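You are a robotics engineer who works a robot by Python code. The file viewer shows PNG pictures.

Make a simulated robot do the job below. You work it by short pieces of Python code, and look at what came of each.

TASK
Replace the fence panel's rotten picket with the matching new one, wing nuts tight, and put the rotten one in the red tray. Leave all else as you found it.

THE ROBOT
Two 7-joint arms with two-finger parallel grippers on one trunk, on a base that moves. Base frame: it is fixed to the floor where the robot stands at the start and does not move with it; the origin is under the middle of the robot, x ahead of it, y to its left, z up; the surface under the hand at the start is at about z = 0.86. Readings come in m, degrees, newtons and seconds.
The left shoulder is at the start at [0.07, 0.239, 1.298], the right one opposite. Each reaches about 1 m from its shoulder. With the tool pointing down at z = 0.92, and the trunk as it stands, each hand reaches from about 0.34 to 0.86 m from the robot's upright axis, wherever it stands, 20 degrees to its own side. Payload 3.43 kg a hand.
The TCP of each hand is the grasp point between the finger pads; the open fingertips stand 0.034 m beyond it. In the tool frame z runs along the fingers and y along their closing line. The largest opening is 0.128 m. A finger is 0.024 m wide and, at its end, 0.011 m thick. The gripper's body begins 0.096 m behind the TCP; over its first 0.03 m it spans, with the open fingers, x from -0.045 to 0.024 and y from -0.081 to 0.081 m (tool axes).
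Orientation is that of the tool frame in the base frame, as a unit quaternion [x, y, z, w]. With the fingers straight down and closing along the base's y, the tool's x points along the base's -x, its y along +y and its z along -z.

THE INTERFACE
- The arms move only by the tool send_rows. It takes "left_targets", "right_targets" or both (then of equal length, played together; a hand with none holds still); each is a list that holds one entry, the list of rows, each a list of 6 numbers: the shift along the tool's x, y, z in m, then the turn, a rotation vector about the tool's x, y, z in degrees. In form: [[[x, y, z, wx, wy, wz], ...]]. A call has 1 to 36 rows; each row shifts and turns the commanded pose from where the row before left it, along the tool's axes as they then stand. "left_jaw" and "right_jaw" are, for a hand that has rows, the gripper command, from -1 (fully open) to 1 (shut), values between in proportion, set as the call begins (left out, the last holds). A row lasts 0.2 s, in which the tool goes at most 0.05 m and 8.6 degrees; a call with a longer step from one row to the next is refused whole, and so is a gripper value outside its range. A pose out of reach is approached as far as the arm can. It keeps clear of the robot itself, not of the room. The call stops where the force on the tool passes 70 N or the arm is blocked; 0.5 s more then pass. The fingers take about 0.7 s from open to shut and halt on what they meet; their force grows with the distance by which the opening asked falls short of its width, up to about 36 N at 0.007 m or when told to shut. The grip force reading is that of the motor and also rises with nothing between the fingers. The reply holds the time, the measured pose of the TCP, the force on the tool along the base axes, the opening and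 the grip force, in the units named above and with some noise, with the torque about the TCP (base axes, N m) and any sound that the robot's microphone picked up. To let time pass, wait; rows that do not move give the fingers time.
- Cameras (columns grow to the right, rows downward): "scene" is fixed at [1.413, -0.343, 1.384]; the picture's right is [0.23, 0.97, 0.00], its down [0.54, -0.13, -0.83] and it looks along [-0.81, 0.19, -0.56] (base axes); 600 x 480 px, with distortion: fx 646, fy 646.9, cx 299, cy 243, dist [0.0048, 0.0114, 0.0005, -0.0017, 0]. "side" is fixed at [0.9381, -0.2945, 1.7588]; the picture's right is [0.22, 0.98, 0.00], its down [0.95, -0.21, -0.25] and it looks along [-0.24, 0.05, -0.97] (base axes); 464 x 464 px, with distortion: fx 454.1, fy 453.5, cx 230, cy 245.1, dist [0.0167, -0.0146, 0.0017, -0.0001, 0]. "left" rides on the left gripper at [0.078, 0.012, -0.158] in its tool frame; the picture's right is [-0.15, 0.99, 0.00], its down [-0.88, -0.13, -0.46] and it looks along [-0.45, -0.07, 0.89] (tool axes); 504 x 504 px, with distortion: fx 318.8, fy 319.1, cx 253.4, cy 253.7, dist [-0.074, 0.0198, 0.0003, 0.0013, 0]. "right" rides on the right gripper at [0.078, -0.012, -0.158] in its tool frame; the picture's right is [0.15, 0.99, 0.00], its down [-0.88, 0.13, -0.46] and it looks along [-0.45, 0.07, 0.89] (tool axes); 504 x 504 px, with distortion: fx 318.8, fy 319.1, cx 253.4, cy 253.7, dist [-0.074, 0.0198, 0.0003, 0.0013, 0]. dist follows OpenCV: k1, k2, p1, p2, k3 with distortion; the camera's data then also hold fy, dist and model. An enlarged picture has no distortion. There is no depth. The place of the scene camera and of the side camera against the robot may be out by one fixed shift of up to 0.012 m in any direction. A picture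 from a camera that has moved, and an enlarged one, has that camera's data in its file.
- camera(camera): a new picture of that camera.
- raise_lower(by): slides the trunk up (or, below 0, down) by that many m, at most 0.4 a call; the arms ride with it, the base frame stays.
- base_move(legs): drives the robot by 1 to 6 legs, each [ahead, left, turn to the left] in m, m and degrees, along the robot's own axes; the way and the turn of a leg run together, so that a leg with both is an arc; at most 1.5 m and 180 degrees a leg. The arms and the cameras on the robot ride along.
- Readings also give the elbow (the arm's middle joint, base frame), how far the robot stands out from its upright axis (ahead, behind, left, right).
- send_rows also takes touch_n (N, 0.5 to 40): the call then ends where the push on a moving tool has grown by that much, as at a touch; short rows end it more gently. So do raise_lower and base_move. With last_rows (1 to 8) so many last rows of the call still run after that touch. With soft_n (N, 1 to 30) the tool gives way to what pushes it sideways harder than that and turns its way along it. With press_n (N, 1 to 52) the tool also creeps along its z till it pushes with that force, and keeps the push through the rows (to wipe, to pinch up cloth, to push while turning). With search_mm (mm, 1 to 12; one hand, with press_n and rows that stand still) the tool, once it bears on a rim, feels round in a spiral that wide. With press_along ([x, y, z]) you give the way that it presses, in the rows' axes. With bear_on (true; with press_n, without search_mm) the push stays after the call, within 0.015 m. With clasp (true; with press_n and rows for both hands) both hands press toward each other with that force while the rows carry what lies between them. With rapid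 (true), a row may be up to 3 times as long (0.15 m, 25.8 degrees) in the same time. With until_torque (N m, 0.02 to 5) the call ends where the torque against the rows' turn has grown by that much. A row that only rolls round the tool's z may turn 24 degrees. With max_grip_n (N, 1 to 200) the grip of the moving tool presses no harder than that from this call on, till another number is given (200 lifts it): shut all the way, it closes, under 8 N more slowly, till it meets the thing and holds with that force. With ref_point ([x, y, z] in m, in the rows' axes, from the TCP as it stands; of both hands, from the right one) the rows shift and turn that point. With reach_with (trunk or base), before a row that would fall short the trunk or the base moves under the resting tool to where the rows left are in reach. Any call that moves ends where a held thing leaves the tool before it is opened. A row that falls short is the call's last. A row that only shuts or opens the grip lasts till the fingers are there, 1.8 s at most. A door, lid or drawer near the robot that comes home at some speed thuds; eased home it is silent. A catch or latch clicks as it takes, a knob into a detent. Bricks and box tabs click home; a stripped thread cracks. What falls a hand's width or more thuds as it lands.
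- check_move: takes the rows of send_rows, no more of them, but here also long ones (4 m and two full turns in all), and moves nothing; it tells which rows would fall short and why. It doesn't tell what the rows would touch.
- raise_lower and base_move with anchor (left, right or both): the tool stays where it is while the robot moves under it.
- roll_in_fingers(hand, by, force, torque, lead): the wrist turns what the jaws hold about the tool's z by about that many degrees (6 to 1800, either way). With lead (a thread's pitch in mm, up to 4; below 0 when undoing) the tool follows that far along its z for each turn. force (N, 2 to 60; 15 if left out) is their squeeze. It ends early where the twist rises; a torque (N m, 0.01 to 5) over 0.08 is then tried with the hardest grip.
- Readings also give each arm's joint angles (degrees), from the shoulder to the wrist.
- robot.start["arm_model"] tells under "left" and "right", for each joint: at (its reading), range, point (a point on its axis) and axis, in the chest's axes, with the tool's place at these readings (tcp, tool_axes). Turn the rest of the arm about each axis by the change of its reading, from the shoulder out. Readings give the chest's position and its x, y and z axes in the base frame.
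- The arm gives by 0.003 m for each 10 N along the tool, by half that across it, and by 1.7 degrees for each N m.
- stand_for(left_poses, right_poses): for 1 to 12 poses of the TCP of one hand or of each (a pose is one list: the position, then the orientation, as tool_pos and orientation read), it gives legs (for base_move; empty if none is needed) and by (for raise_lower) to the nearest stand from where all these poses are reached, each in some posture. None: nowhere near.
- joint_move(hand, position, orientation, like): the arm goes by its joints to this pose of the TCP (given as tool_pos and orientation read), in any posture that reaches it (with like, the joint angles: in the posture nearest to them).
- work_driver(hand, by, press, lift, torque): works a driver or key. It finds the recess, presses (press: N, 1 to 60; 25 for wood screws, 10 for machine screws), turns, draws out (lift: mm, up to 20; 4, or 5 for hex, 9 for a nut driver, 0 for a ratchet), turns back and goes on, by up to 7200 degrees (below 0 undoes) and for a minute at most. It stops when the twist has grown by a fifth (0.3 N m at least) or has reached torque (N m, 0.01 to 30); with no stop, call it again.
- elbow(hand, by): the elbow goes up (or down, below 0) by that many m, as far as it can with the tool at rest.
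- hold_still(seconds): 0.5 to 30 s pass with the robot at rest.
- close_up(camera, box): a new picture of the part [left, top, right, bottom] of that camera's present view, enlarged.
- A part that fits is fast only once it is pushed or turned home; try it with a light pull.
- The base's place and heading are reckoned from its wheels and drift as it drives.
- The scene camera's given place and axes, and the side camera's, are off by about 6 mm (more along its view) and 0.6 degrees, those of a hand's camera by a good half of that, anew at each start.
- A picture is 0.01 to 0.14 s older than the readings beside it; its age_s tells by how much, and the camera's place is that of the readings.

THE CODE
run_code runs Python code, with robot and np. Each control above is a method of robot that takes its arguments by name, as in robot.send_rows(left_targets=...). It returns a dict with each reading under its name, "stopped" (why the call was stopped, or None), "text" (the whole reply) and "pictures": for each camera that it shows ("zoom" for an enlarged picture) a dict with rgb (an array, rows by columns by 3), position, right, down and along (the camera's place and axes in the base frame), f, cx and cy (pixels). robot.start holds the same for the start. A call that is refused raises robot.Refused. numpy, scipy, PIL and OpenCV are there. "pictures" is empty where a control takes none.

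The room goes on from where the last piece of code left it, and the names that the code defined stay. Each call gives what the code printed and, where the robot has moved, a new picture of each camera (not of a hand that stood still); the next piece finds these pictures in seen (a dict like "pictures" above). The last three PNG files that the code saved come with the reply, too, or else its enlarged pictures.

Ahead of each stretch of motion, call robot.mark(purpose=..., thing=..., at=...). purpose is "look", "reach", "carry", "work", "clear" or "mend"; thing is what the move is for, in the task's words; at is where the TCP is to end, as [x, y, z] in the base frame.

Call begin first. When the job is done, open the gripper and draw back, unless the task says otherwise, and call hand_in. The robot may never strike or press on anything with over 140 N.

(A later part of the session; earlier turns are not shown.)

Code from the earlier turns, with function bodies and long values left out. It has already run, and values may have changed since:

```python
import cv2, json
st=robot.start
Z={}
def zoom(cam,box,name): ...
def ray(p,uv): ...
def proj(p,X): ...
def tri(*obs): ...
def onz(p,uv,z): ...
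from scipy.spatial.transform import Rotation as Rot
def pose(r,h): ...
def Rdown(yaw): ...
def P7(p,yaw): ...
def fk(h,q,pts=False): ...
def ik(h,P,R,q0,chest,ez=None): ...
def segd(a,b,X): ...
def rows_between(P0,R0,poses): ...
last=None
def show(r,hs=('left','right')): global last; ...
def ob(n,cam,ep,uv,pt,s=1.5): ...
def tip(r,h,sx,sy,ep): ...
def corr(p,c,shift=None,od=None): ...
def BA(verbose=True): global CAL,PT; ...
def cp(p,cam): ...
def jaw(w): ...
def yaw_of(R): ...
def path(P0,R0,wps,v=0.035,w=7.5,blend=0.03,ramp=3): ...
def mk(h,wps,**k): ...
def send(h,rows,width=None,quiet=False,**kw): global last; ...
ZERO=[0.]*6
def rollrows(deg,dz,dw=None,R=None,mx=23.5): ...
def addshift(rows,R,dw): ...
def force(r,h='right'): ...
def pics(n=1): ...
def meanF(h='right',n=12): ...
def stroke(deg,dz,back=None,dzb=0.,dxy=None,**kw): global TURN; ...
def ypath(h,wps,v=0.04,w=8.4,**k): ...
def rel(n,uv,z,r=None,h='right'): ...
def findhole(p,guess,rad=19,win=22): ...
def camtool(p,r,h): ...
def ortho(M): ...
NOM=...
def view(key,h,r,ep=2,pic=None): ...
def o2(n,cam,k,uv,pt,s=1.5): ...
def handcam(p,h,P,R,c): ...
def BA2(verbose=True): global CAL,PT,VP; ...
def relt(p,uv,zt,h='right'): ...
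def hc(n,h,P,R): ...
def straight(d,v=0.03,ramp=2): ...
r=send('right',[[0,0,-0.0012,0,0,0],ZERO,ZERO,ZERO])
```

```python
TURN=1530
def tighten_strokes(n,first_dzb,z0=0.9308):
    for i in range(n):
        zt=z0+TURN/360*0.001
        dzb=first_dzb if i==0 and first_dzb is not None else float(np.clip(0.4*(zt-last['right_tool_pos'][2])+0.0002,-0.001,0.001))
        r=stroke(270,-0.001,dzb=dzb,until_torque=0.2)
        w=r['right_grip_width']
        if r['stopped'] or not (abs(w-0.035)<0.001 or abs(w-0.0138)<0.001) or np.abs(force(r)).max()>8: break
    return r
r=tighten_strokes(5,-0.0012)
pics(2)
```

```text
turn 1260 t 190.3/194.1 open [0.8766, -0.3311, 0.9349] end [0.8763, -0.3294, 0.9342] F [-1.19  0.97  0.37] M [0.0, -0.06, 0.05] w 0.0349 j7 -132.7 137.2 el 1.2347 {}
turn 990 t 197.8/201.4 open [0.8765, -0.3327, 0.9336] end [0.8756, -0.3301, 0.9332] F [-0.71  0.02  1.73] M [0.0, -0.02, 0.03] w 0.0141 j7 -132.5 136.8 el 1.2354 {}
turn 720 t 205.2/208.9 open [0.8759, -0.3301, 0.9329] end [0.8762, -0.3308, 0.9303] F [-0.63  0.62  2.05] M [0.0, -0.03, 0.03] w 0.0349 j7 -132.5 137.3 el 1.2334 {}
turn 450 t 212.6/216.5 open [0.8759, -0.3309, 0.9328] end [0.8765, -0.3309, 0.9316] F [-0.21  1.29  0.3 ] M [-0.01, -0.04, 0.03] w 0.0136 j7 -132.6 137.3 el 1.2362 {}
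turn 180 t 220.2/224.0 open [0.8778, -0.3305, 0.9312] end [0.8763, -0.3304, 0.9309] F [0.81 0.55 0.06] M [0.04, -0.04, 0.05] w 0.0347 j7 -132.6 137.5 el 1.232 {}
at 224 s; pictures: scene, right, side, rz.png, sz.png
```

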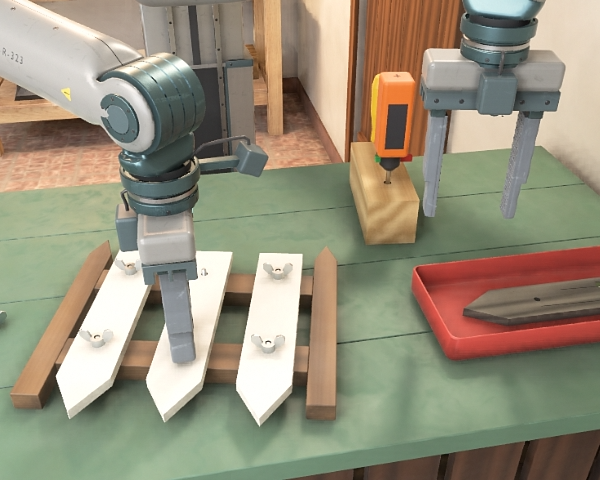

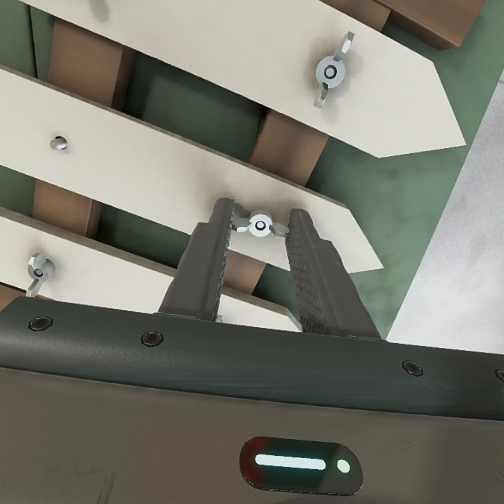

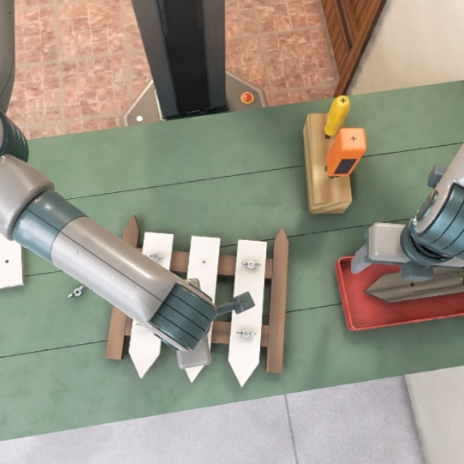

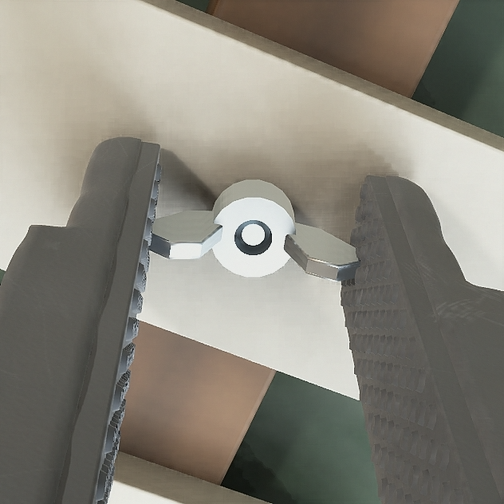

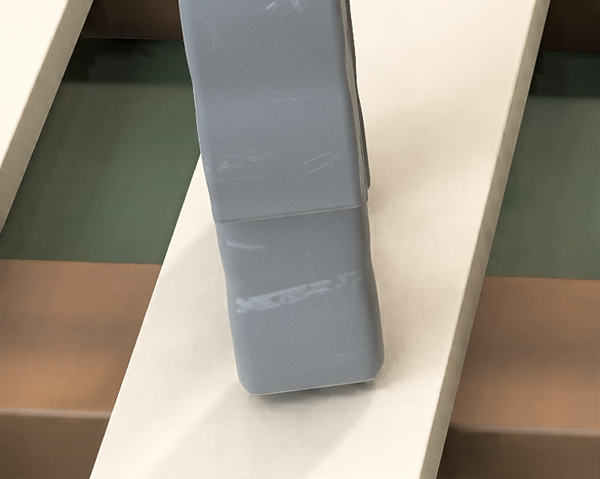

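```python
def slowstroke(deg,back=-270,dzb=0.,mx=14,tq=0.2):
    global TURN
    F=force(last);P,R=pose(last,'right');c=np.clip(F[:2]*0.00008,-.0004,.0004)
    a=send('right',[ZERO]+addshift(rollrows(back,0),R,[c[0],c[1],dzb]),width=0.046,quiet=True)
    if a['stopped']:return a
    return send('right',[ZERO]+rollrows(deg,deg/360*0.0012,mx=mx)+[ZERO,ZERO],width=0,until_torque=tq)
r=slowstroke(270,dzb=0.0004);pics(2)
```

```text
t 232.4 stopped stopped in row 19 (right hand): the torque grew by the amount asked; the commanded pose is now the measured one
right [ 0.8752 -0.3298  0.9304] yaw -41.1 z [-0.005 -0.002] F [-1.7, 1.2, 0.8] M [0.06, -0.04, -0.17] w 0.0133 35.7 q [81.5, 14.7, -94.9, 57.8, 86.6, -79.7, 84.9] el [0.6079, -0.5376, 1.2305]
{"right joints allow a turn about the tool's z of": [90.0, -250.0], 'stops so far': 1, 'stopped in row 19 (right hand)': 'the torque grew by the amount asked; the commanded pose is now the measured one'}
at 232 s; pictures: scene, right, side, rz.png, sz.png
```

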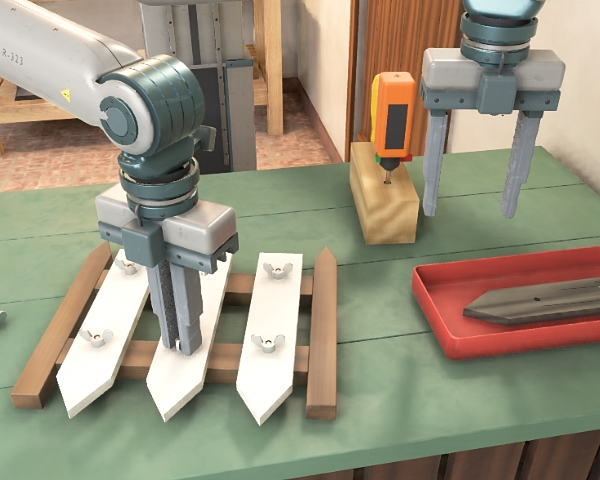

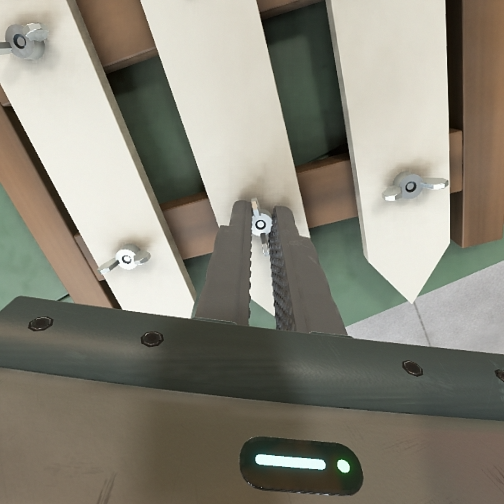

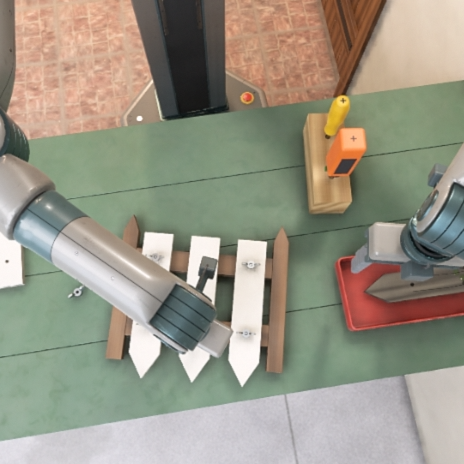

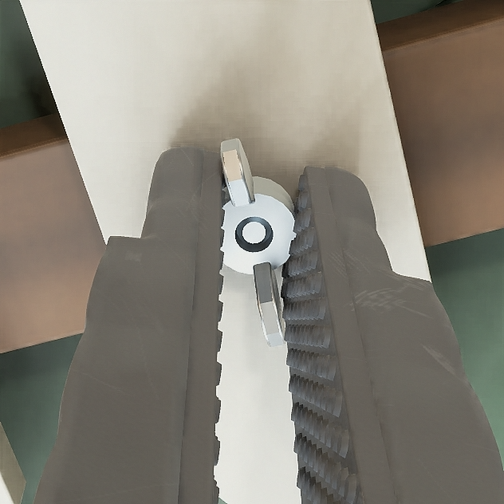

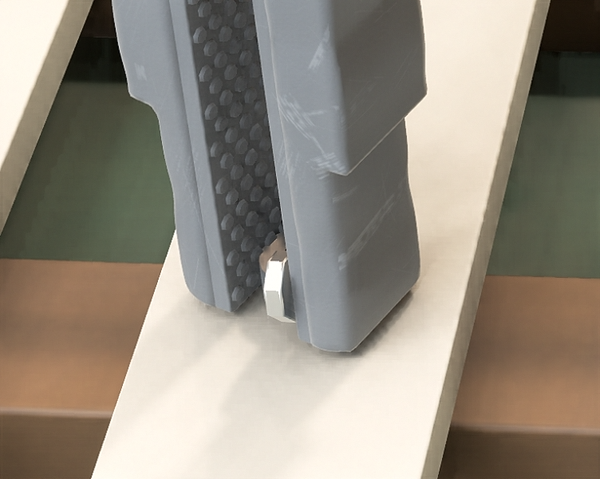

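```python
def panel_motion(a,b):
    """rotation of the panel between two scene pictures, from tracked features on the outer pickets"""
    ca=cp(a,'scene');ga,gb=[cv2.cvtColor(x['rgb'],cv2.COLOR_RGB2GRAY) for x in(a,b)]
    p0=np.array([proj(ca,PT[n]) for n in('A2','B2','B1')],np.float32)[:,None]
    p1,s,_=cv2.calcOpticalFlowPyrLK(ga,gb,p0,None,winSize=(31,31),maxLevel=2)
    f=lambda uv:(lambda o,d:o+d*(0.903-o[2])/d[2])(*ray(ca,uv))
    A=np.array([f(u[0]) for u in p0]);B=np.array([f(u[0]) for u in p1])
    ang=lambda X:np.degrees(np.arctan2(*(X[1]-X[0])[1::-1]))
    return round(float(ang(B)-ang(A)),2),((B-A)[:,:2]*1000).round(1).tolist()
def scene(): return robot.camera(camera='scene')['pictures']['scene']
def snug(n=4,step=3.0,goal=0.55):
    a=scene()
    for i in range(n):
        r=send('right',[[0,0,0,0,0,step/2]]*2,quiet=True)
        pm=panel_motion(a,scene())
        print(round(yaw_of(pose(r,'right')[1]),1),r['right_moment'],r['right_force'],r['right_grip_width'],pm,{k:v for k,v in r.items() if k not in st and 'allow' not in k})
        if r['stopped'] or r['right_moment'][2]>goal or abs(pm[0])>1.0: break
    return r
r=snug();pics(2)
```

```text
-42.9 [-0.04, -0.05, 0.26] [-2.1, 1.3, 1.0] 0.0133 (-0.0, [[-0.0, -0.0], [-0.0, 0.0], [0.0, -0.0]]) {'stops so far': 1}
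-46.0 [0.02, -0.03, 0.27] [-0.7, 1.0, 0.7] 0.0133 (-0.0, [[-0.0, -0.0], [0.0, -0.0], [0.0, 0.0]]) {'stops so far': 1}
-48.8 [0.06, -0.03, 0.3] [-1.4, -0.1, 0.1] 0.0133 (0.0, [[-0.0, -0.0], [0.0, 0.0], [0.0, -0.0]]) {'stops so far': 1}
-52.0 [-0.09, 0.05, 0.29] [-0.8, 0.7, -1.0] 0.0133 (-0.01, [[-0.0, -0.0], [0.0, -0.0], [0.1, 0.0]]) {'stops so far': 1}
at 236 s; pictures: scene, right, side, rz.png, sz.png
```

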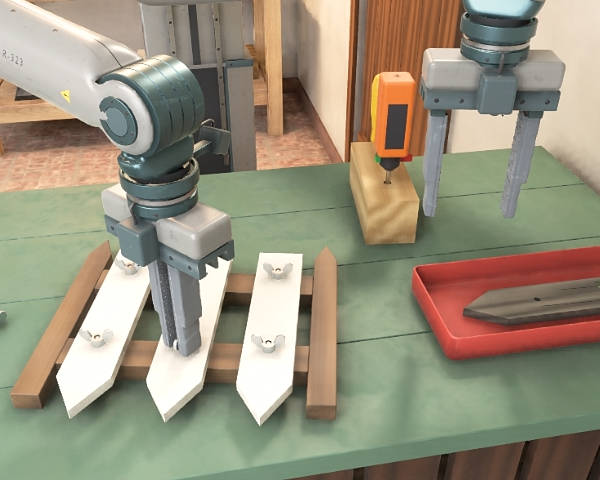

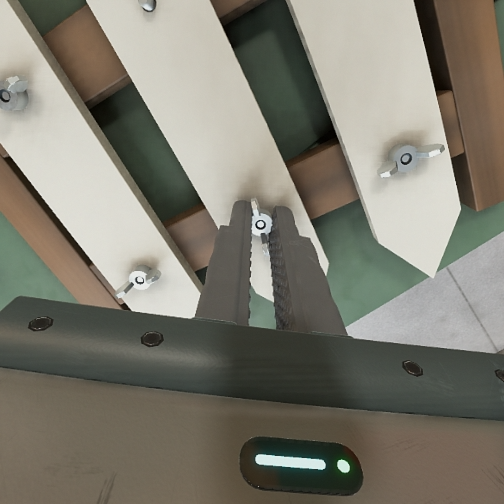

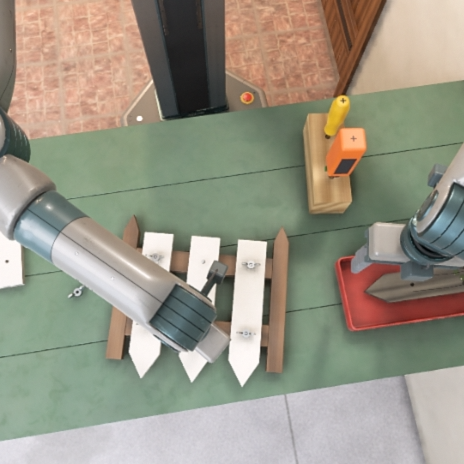

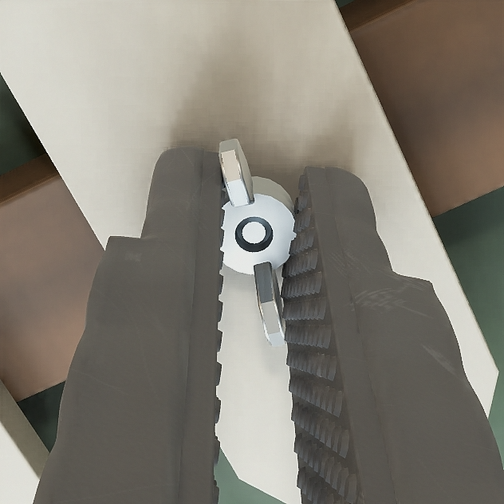

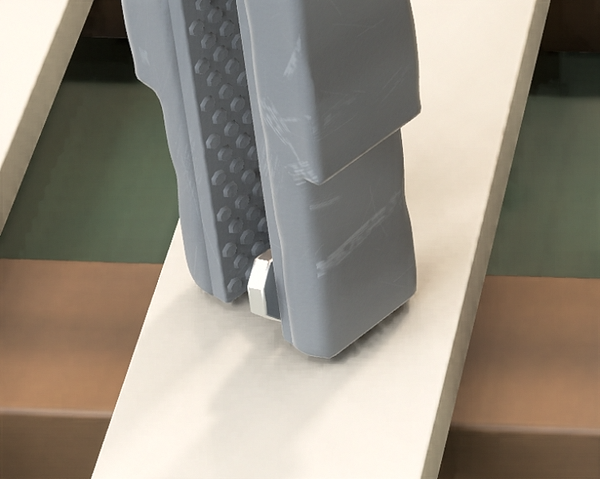

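```python
a=scene()
r=send('right',[[0,0,0.00001,0,0,3.5]]*12+[ZERO,ZERO],until_torque=0.2)
print(panel_motion(a,scene()));pics(2)
```

```text
t 237.4 stopped stopped in row 5 (right hand): the torque grew by the amount asked; the commanded pose is now the measured one
right [ 0.8751 -0.33    0.9304] yaw -64.6 z [-0.009 -0.004] F [-0.7, -0.3, 0.1] M [-0.03, -0.06, 0.03] w 0.0134 35.7 q [81.4, 14.6, -94.7, 57.5, 86.6, -80.0, 108.2] el [0.6121, -0.5348, 1.2315]
{"right joints allow a turn about the tool's z of": [60.0, -270.0], 'stops so far': 1, 'stopped in row 5 (right hand)': 'the torque grew by the amount asked; the commanded pose is now the measured one'}
(-0.06, [[-0.0, -0.0], [0.1, -0.1], [0.0, -0.1]])
at 237 s; pictures: scene, right, side, rz.png, sz.png
```

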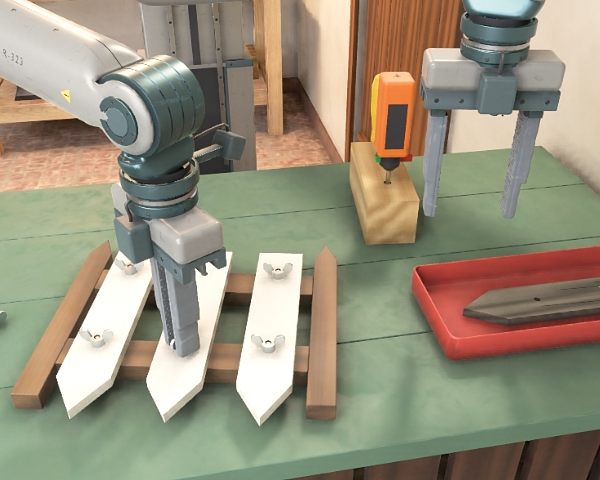

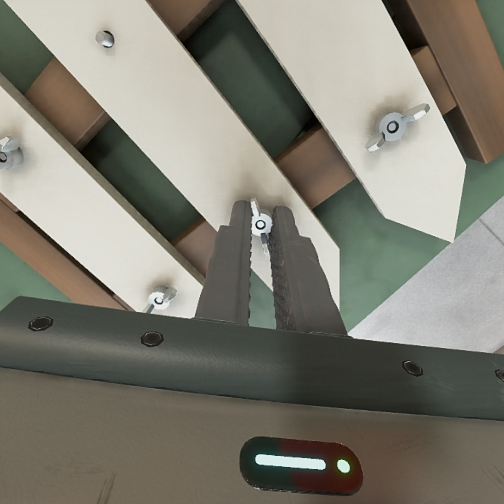

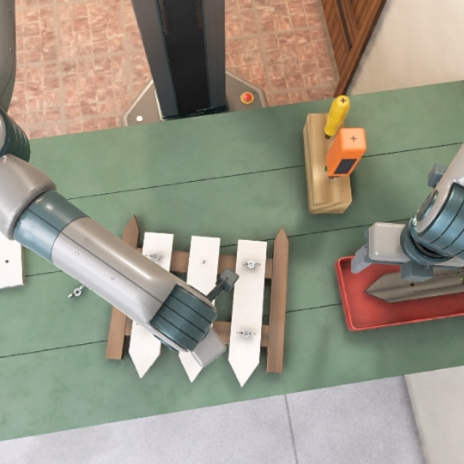

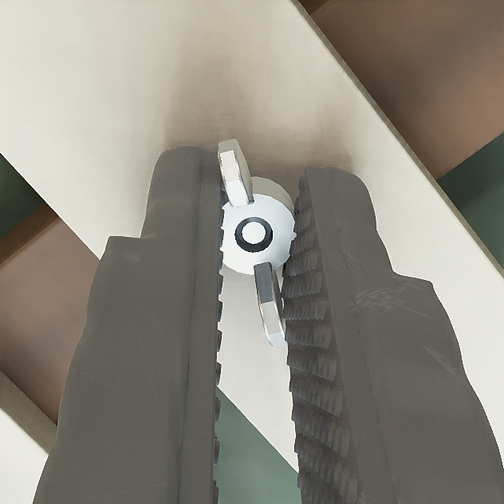

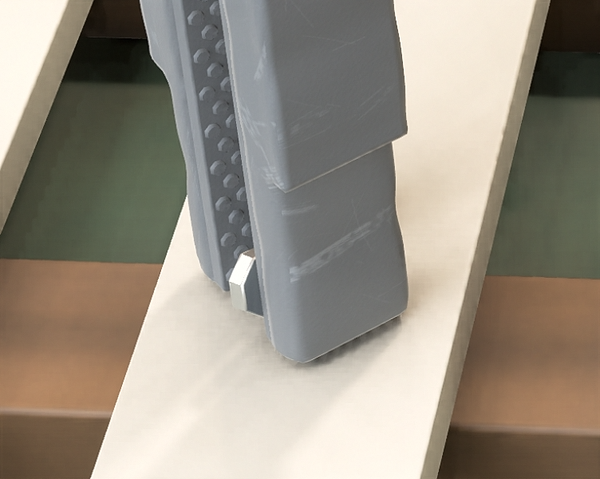

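```python
r=snug(n=1,step=3.0)
```

```text
-65.9 [0.02, -0.11, 0.45] [-1.4, -1.4, 0.0] 0.0134 (0.01, [[0.0, -0.0], [0.0, -0.0], [0.0, 0.0]]) {'stops so far': 1}
at 238 s; pictures: scene, side
```

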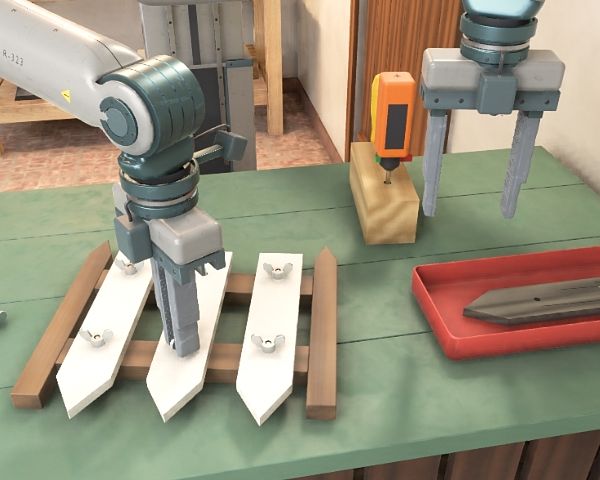

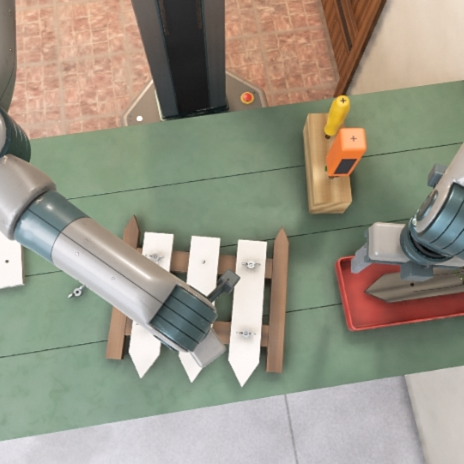

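```python
def level(rows,R,tilt,i0=2):
    """spread a correction of the tool's lean (z axis x,y parts) over the rows"""
    wv=np.cross([tilt[0],tilt[1],-1],[0,0,-1]);out=[];n=len(rows)-i0
    for i,x in enumerate(rows):
        Rr=Rot.from_rotvec(x[3:],degrees=True)
        if i>=i0: Rr=Rot.from_rotvec(R.T@wv/n)*Rr
        out.append(list(x[:3])+list(map(float,Rr.as_rotvec(degrees=True))));R=R@Rr.as_matrix()
    return out
def picpose(p,h):
    R_=ortho(np.stack([p['right'],p['down'],p['along']],1))@NOM[h][1].T;return p['position']-R_@NOM[h][0],R_
T=[pose(last,'right'),picpose(Z['rz'],'right')]
robot.mark(purpose='clear',thing='far wing nut',at=[0.876,-0.33,0.98])
r=send('right',[ZERO],width=0.046)
T+=[pose(r,'right'),picpose(zoom('right',[190,160,330,300],'r21'),'right')]
tilt=np.mean([R[:2,2] for _,R in T],0);print([R[:2,2] for _,R in T],tilt,[p for p,_ in T])
P,R=pose(r,'right');dy=117.3-yaw_of(R)
tg=np.array([0.7533,-0.5453,0.905])
rows=level(ypath('right',[(P+[0,0,0.025],10,0.02),(P+[-0.003,-0.005,0.055],22),(tg+[0,0,0.07],dy-67),(tg,35,0.02)],w=8.3),R,tilt)
c=robot.check_move(right_targets=[rows])['text'];print(len(rows),c)
robot.mark(purpose='reach',thing='near wing nut',at=[0.7533,-0.5453,0.897])
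r=send('right',rows);R22=r
zoom('right',[190,160,330,300],'r22');zoom('scene',[135,250,265,354],'s22')
```

```text
t 238.7 stopped None
right [ 0.8773 -0.3316  0.9298] yaw -66.9 z [-0.012 -0.007] F [-0.2, -0.7, 0.0] M [-0.01, 0.0, 0.02] w 0.0461 0.1 q [81.3, 14.4, -94.5, 57.2, 86.6, -80.2, 110.4] el [0.6119, -0.5343, 1.2324]
{'left_mean force': [-0.23, 0.39, 0.21], 'right_mean force': [-0.82, -0.68, 0.49], "right joints allow a turn about the tool's z of": [60.0, -280.0], 'stops so far': 1}
[array([-0.0094, -0.0034]), array([-0.0056, -0.0027]), array([-0.0116, -0.0067]), array([-0.0095, -0.0024])] [-0.009  -0.0038] [array([ 0.8752, -0.33  ,  0.9304]), array([ 0.8772, -0.3306,  0.9299]), array([ 0.8773, -0.3316,  0.9298]), array([ 0.878 , -0.3308,  0.9303])]
25 every row is in reach
t 244.8 stopped None
right [ 0.7513 -0.5454  0.9028] yaw 117.2 z [0.001 0.002] F [-0.2, 0.8, -0.7] M [0.0, -0.04, -0.02] w 0.0461 0.0 q [80.5, 47.7, -99.2, 92.2, 82.6, -73.8, -71.0] el [0.5019, -0.756, 1.2411]
{"right joints allow a turn about the tool's z of": [240.0, -100.0], 'stops so far': 1}
at 245 s; pictures: scene, right, side, r21.png, r22.png, s22.png
```

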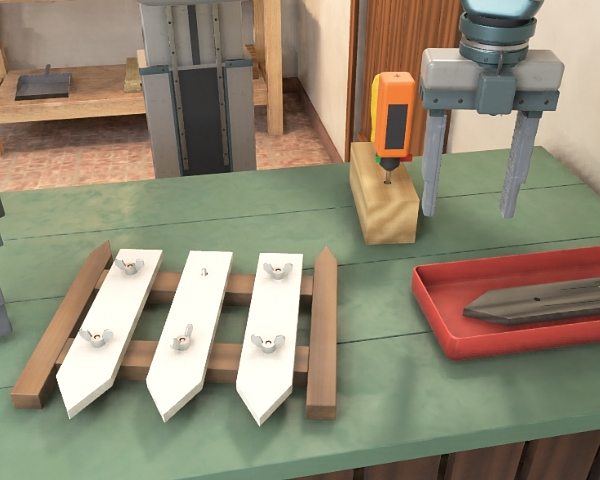

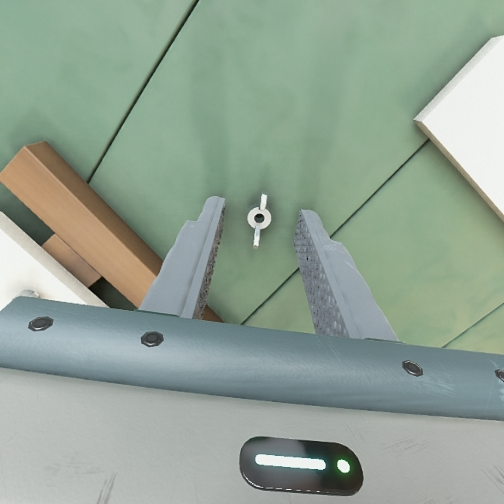

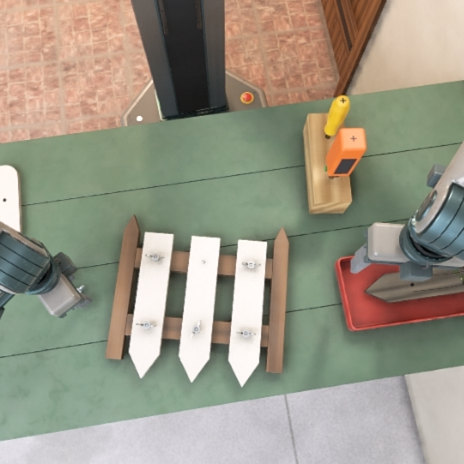

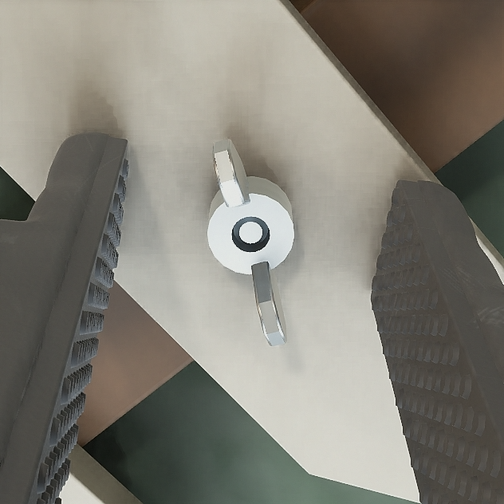

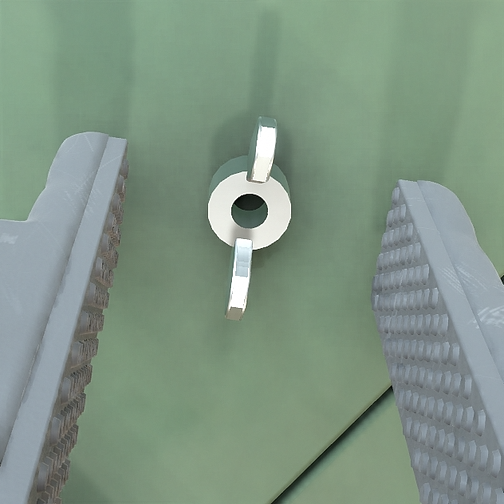

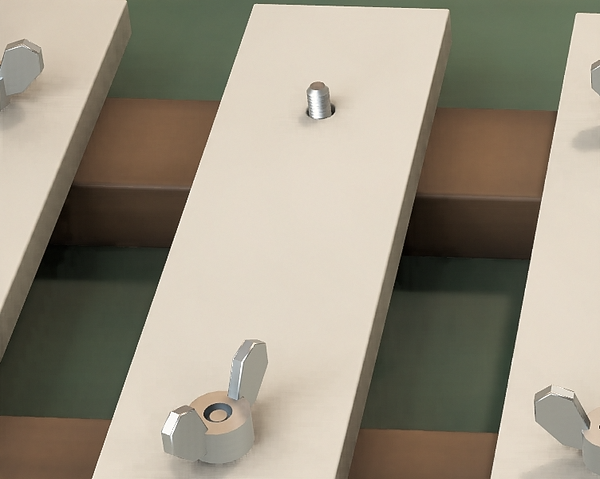

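```python
z=(last['right_tool_pos'][2]+picpose(Z['r22'],'right')[0][2]+0.905)/3
e=relt('r22',(249.5,211.5),z-0.869);print(z,e,picpose(Z['r22'],'right')[0],picpose(Z['r22'],'right')[1][:2,2])
zoom('side',[165,225,243,303],'d22')
d=np.array([e[0]-0.3,e[1]-0.1,(z-0.8973)*1000])/1000
r=send('right',straight(d,0.005,1),width=0.024)
zoom('right',[190,160,330,300],'r23');b=findhole(Z['r23'],(254,230));e=relt('r23',b[1:3],0.0283);print(b,e)
if np.abs(e[:2]-[0.3,0.1]).max()<0.8:
    r=send('right',[ZERO,ZERO],width=0);zoom('right',[190,160,330,300],'r24');R24=r
```

```text
0.9038847541873031 [ 1.6537 -0.8776 34.8848] [ 0.751  -0.5454  0.9039] [-0.002   0.0025]
t 245.9 stopped None
right [ 0.7536 -0.544   0.8992] yaw 117.2 z [-0.001  0.003] F [-0.4, -0.6, 0.9] M [-0.01, -0.03, 0.0] w 0.0239 0.1 q [79.9, 47.4, -99.2, 91.5, 82.4, -73.4, -71.4] el [0.5003, -0.7517, 1.2378]
{"right joints allow a turn about the tool's z of": [240.0, -100.0], 'stops so far': 1}
(np.float32(6.150939), np.float64(257.0), np.float64(227.0), 18) [ 1.4674  0.4165 28.3   ]
at 246 s; pictures: scene, right, side, d22.png, r23.png
```

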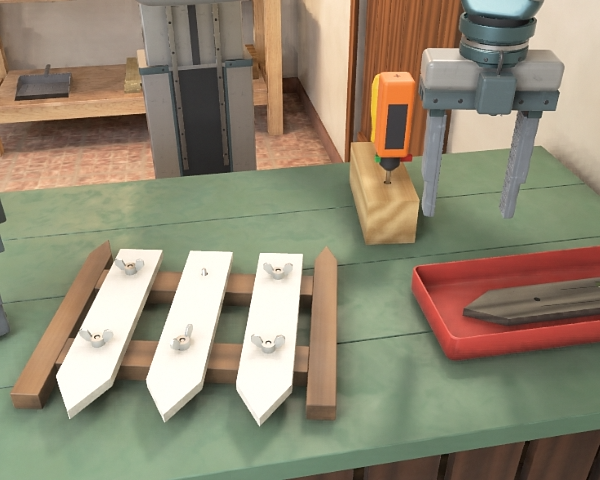

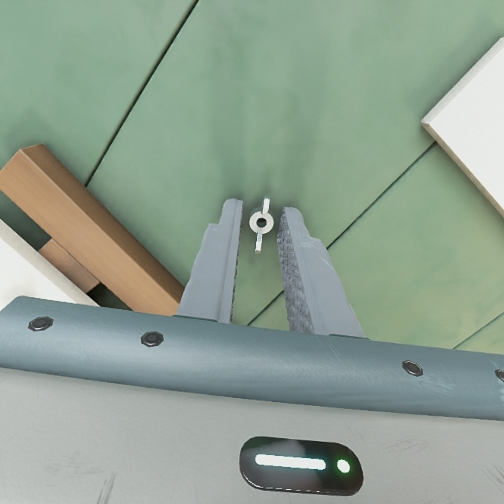

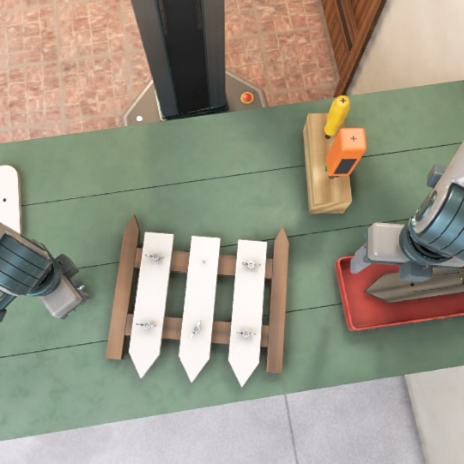

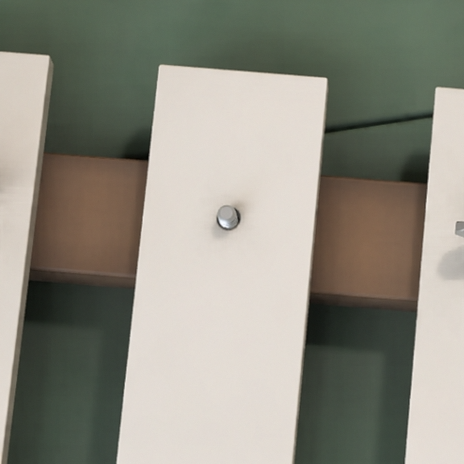

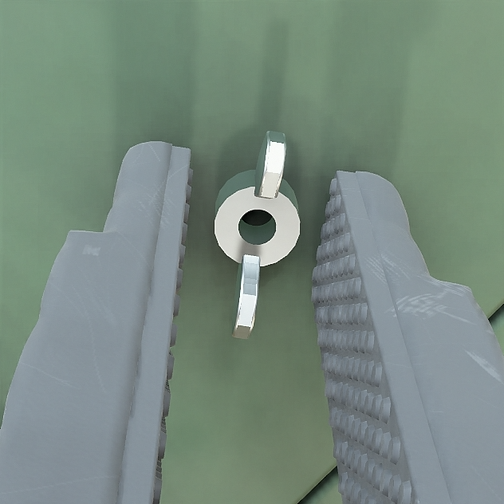

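```python
r=send('right',[[0.0007,0.0003,0.0004,0,0,0]],quiet=True)
r=send('right',[ZERO],width=0);zoom('right',[190,160,330,300],'r24');R24=r
b=findhole(Z['r24'],(254,230));Pp,Rp=picpose(Z['r24'],'right');P=(Pp+pose(r,'right')[0])/2;ZT=P[2]-0.869
print(b,P,relt('r24',b[1:3],ZT))
ST1,e=tri((cp('d22','side'),(226.5,213)),(cp('s22','scene'),(317,86)));print(ST1,e,onz(cp('d22','side'),(226.5,213),0.9017),onz(cp('s22','scene'),(317,86),0.9017))
if abs(r['right_grip_width']-0.0138)<0.0008:
    ST1=(onz(cp('d22','side'),(226.5,213),0.9017)+onz(cp('s22','scene'),(317,86),0.9017))/2
    robot.mark(purpose='carry',thing='near wing nut',at=[float(ST1[0]),float(ST1[1]),0.936])
    rr=dict(r);rr['right_tool_pos']=P
    rows=ypath('right',[(P+[0,0,0.085],20,0.03),([ST1[0],ST1[1]-0.008,0.99],60),([ST1[0],ST1[1],0.945],10,0.018)],r=rr)
    r=send('right',rows);R25=r
    pics(1);zoom('right',[218,175,302,259],'r25')
```

```text
t 247.1 stopped None
right [ 0.754  -0.5456  0.8975] yaw 117.2 z [-0.001  0.003] F [0.1, 0.4, 1.3] M [0.04, -0.01, 0.01] w 0.0138 36.2 q [79.8, 47.4, -99.2, 91.3, 82.4, -73.3, -71.6] el [0.4997, -0.7535, 1.2363]
{'left_mean force': [0.13, 0.06, 0.01], 'right_mean force': [-0.15, 0.01, -0.07], "right joints allow a turn about the tool's z of": [240.0, -100.0], 'stops so far': 1}
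(np.float32(5.0702596), np.float64(253.0), np.float64(233.5), 18) [ 0.7532 -0.5466  0.8972] [ 0.2001 -0.0884 28.1993]
[ 0.7518 -0.2927  0.9019] [0.1, 0.1] [ 0.7517 -0.2926  0.9017] [ 0.7515 -0.2927  0.9017]
t 251.4 stopped None
right [ 0.7516 -0.2916  0.9465] yaw -152.9 z [0.003 0.003] F [-0.8, 0.5, -0.3] M [0.0, -0.04, 0.03] w 0.0138 36.4 q [84.3, 22.1, -98.9, 90.6, 84.0, -78.7, -137.5] el [0.5997, -0.5908, 1.2511]
{"right joints allow a turn about the tool's z of": [310.0, -30.0], 'stops so far': 1}
at 251 s; pictures: scene, right, side, rz.png, sz.png, r25.png
```

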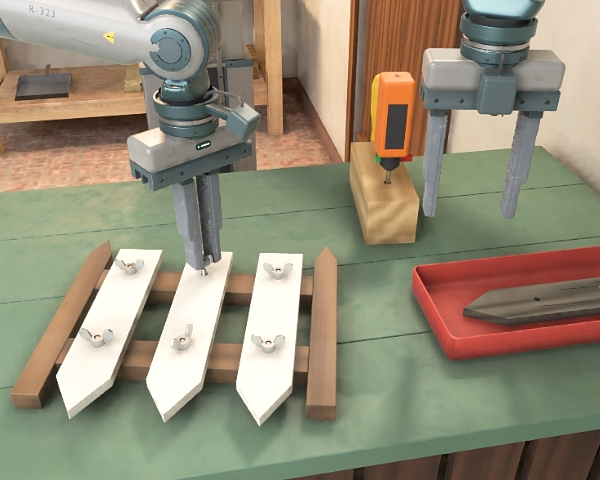

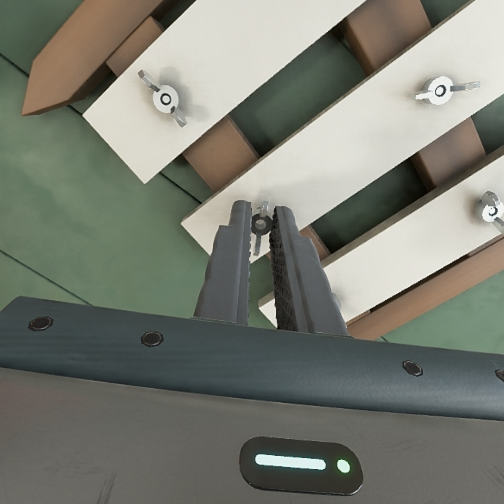

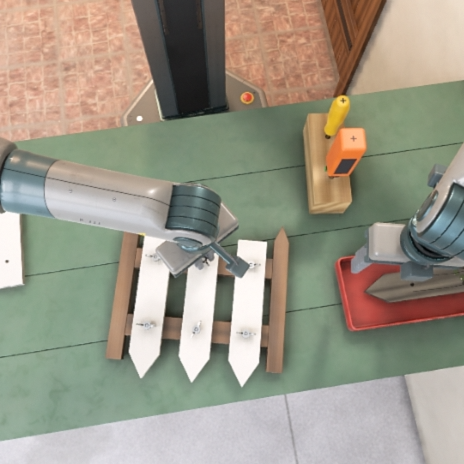

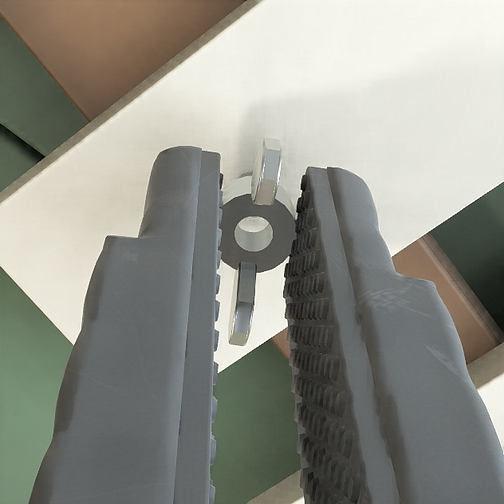

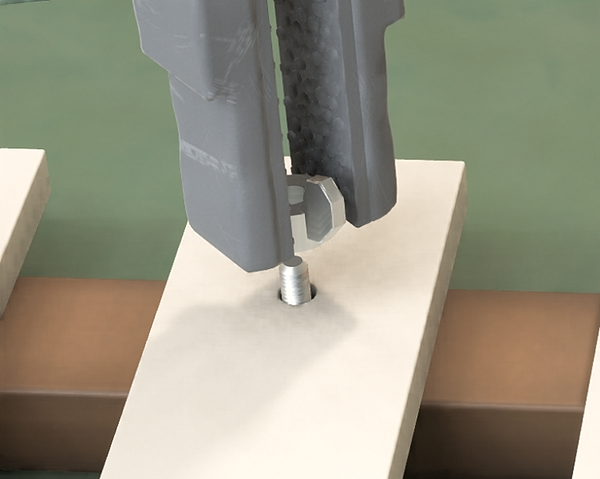

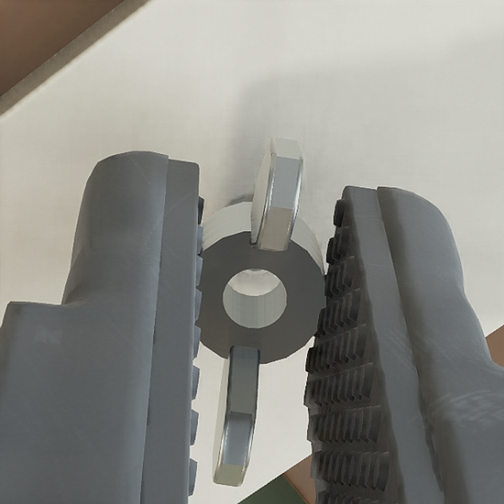

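```python
zoom('right',[240,203,282,245],'r25b');zoom('scene',[184,245,224,277],'s25b')
Pp,Rp=picpose(Z['r25b'],'right');print(Pp,Rp[:2,2])
P=(Pp+pose(last,'right')[0])/2
cam0=hc('r25b','right',np.zeros(3),np.eye(3));zt=P[2]-0.9017
print('centred stud would show: flat edge',proj(cam0,[0.0002-0.002,0,zt]),'chamfer edge',proj(cam0,[0.0002-0.003,0,zt+0.001]),'hole top',proj(cam0,[0.0002,0,ZT]))
sc=cp('s25b','scene');print('scene: stud',proj(sc,ST1),'nut top if centred',proj(sc,[ST1[0],ST1[1],P[2]-ZT]))
```

```text
[ 0.7521 -0.2932  0.9465] [ 0.0063 -0.0001]
centred stud would show: flat edge [236.2291 180.8345] chamfer edge [233.2648 191.0223] hole top [245.4786 258.6138]
scene: stud [297.4557 354.5217] nut top if centred [280.4071 188.9769]
at 251 s; pictures: r25b.png, s25b.png
```

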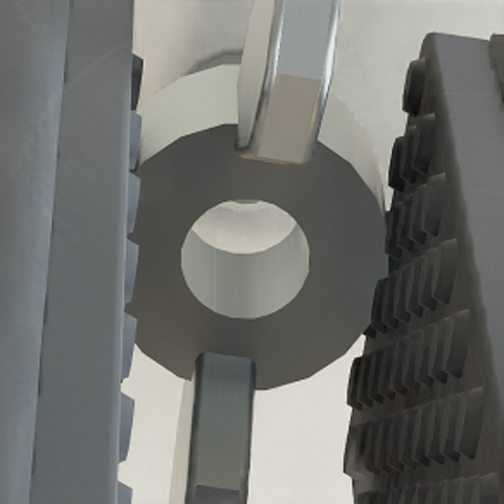

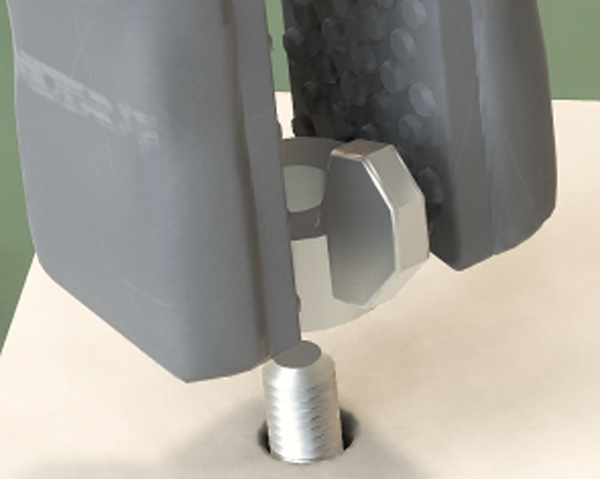

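```python
r=send('right',straight([-0.00075,0.00045,0.0062],0.004,1))
zoom('right',[240,203,282,245],'r26');zoom('scene',[184,245,224,277],'s26')
zt=0.9403-0.9017
print('centred stud would show: centre',proj(cam0,[0.0002,0,zt]),'flat edge',proj(cam0,[0.0002-0.002,0,zt]),'chamfer edge',proj(cam0,[0.0002-0.003,0,zt+0.001]))
print('nut top if centred',proj(sc,[ST1[0],ST1[1],0.9403-ZT]))
```

```text
t 252.4 stopped None
right [ 0.7516 -0.2935  0.9407] yaw -152.9 z [0.003 0.003] F [0.1, -0.8, 0.1] M [0.02, -0.03, 0.01] w 0.0138 36.2 q [83.8, 22.1, -99.0, 90.5, 83.5, -78.3, -137.5] el [0.5979, -0.5921, 1.2483]
{"right joints allow a turn about the tool's z of": [310.0, -30.0], 'stops so far': 1}
centred stud would show: centre [243.1525 187.1651] flat edge [237.3657 221.1997] chamfer edge [234.3162 231.3975]
nut top if centred [286.822 251.267]
at 252 s; pictures: scene, right, side, r26.png, s26.png
```

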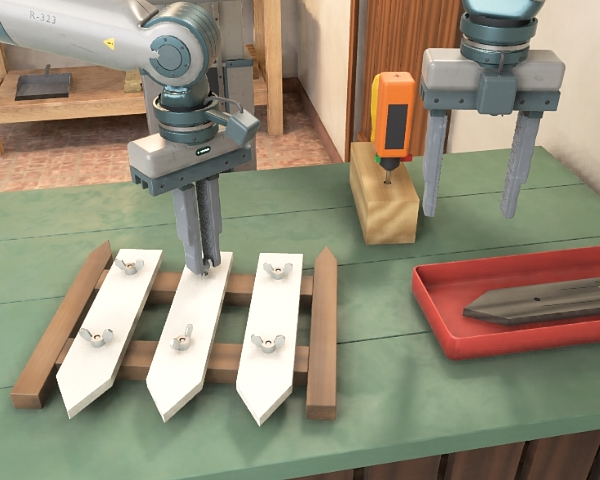

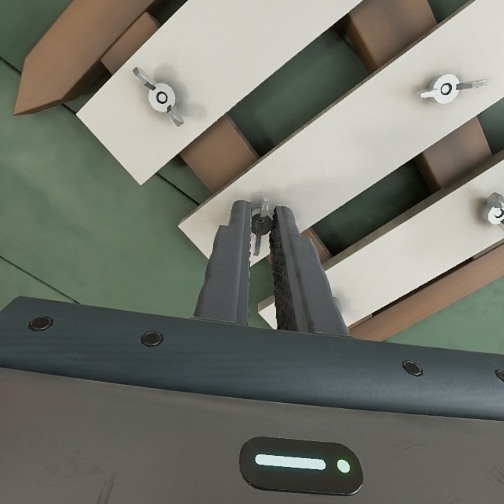

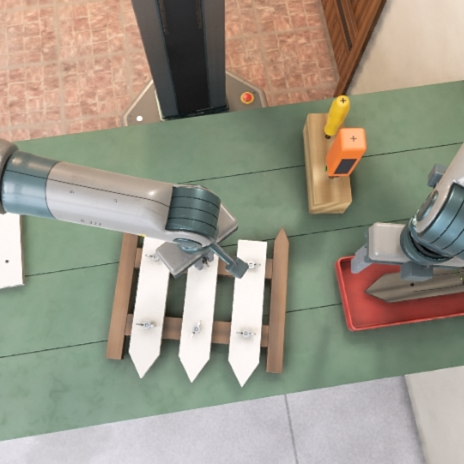

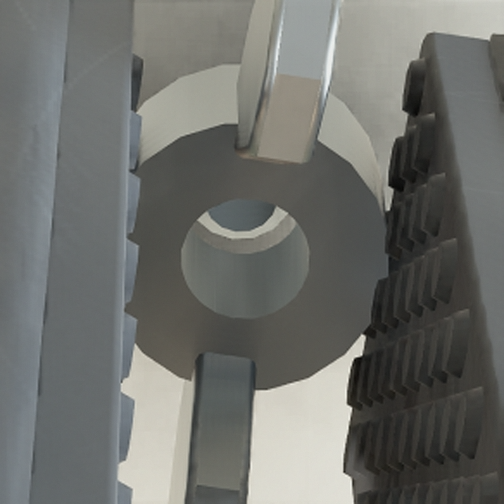

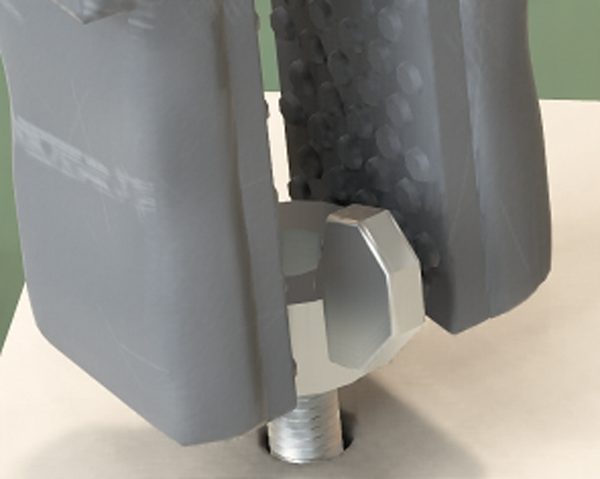

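```python
r=send('right',[[-0.00025,0,0.001,0,0,0],[0,0,0.002,0,0,0],[0,0,0.0018,0,0,0],[0,0,0.0012,0,0,0]])
zoom('right',[240,203,282,245],'r27')
if not r['stopped'] and r['right_force'][2]<7 and r['right_tool_pos'][2]<0.9373:
    robot.mark(purpose='work',thing='near wing nut',at=[float(ST1[0]),float(ST1[1]),0.931])
    r=send('right',rollrows(270,0.0011)+[ZERO,ZERO],until_torque=0.25)
    if not r['stopped']:
        up=0.0013+max(0,force(r)[2])*0.0004
        r=send('right',[[0,0,-float(up),0,0,0],ZERO,ZERO,ZERO])
pics(1)
```

```text
t 253.4 stopped None
right [ 0.7521 -0.2925  0.9352] yaw -152.9 z [0.003 0.003] F [-1.1, -0.9, 3.9] M [-0.01, 0.12, 0.03] w 0.0138 36.0 q [83.3, 22.1, -99.2, 90.2, 83.2, -78.1, -137.7] el [0.5973, -0.589, 1.2448]
{"right joints allow a turn about the tool's z of": [310.0, -30.0], 'stops so far': 1}
t 256.6 stopped None
right [ 0.7522 -0.2937  0.9348] yaw -62.8 z [ 0.003 -0.002] F [-1.9, -2.1, 9.3] M [-0.12, 0.06, 0.03] w 0.0138 36.0 q [74.8, 22.2, -85.9, 89.8, 75.5, -88.2, 130.1] el [0.59, -0.5883, 1.1906]
{'left_mean force': [-0.16, -0.26, 0.4], 'right_mean force': [-1.06, -1.45, 8.71], "right joints allow a turn about the tool's z of": [40.0, -300.0], 'stops so far': 1}
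t 257.4 stopped None
right [ 0.7522 -0.2937  0.9349] yaw -62.9 z [ 0.002 -0.001] F [-0.3, -0.3, -4.9] M [-0.08, 0.03, 0.04] w 0.0138 36.3 q [74.8, 22.3, -85.9, 90.1, 75.5, -88.2, 130.4] el [0.5884, -0.5894, 1.1915]
{'left_mean force': [-0.24, 0.47, -0.2], 'right_mean force': [-1.27, -0.91, -2.28], "right joints allow a turn about the tool's z of": [40.0, -300.0], 'stops so far': 1}
at 257 s; pictures: scene, right, side, r27.png, rz.png, sz.png
```

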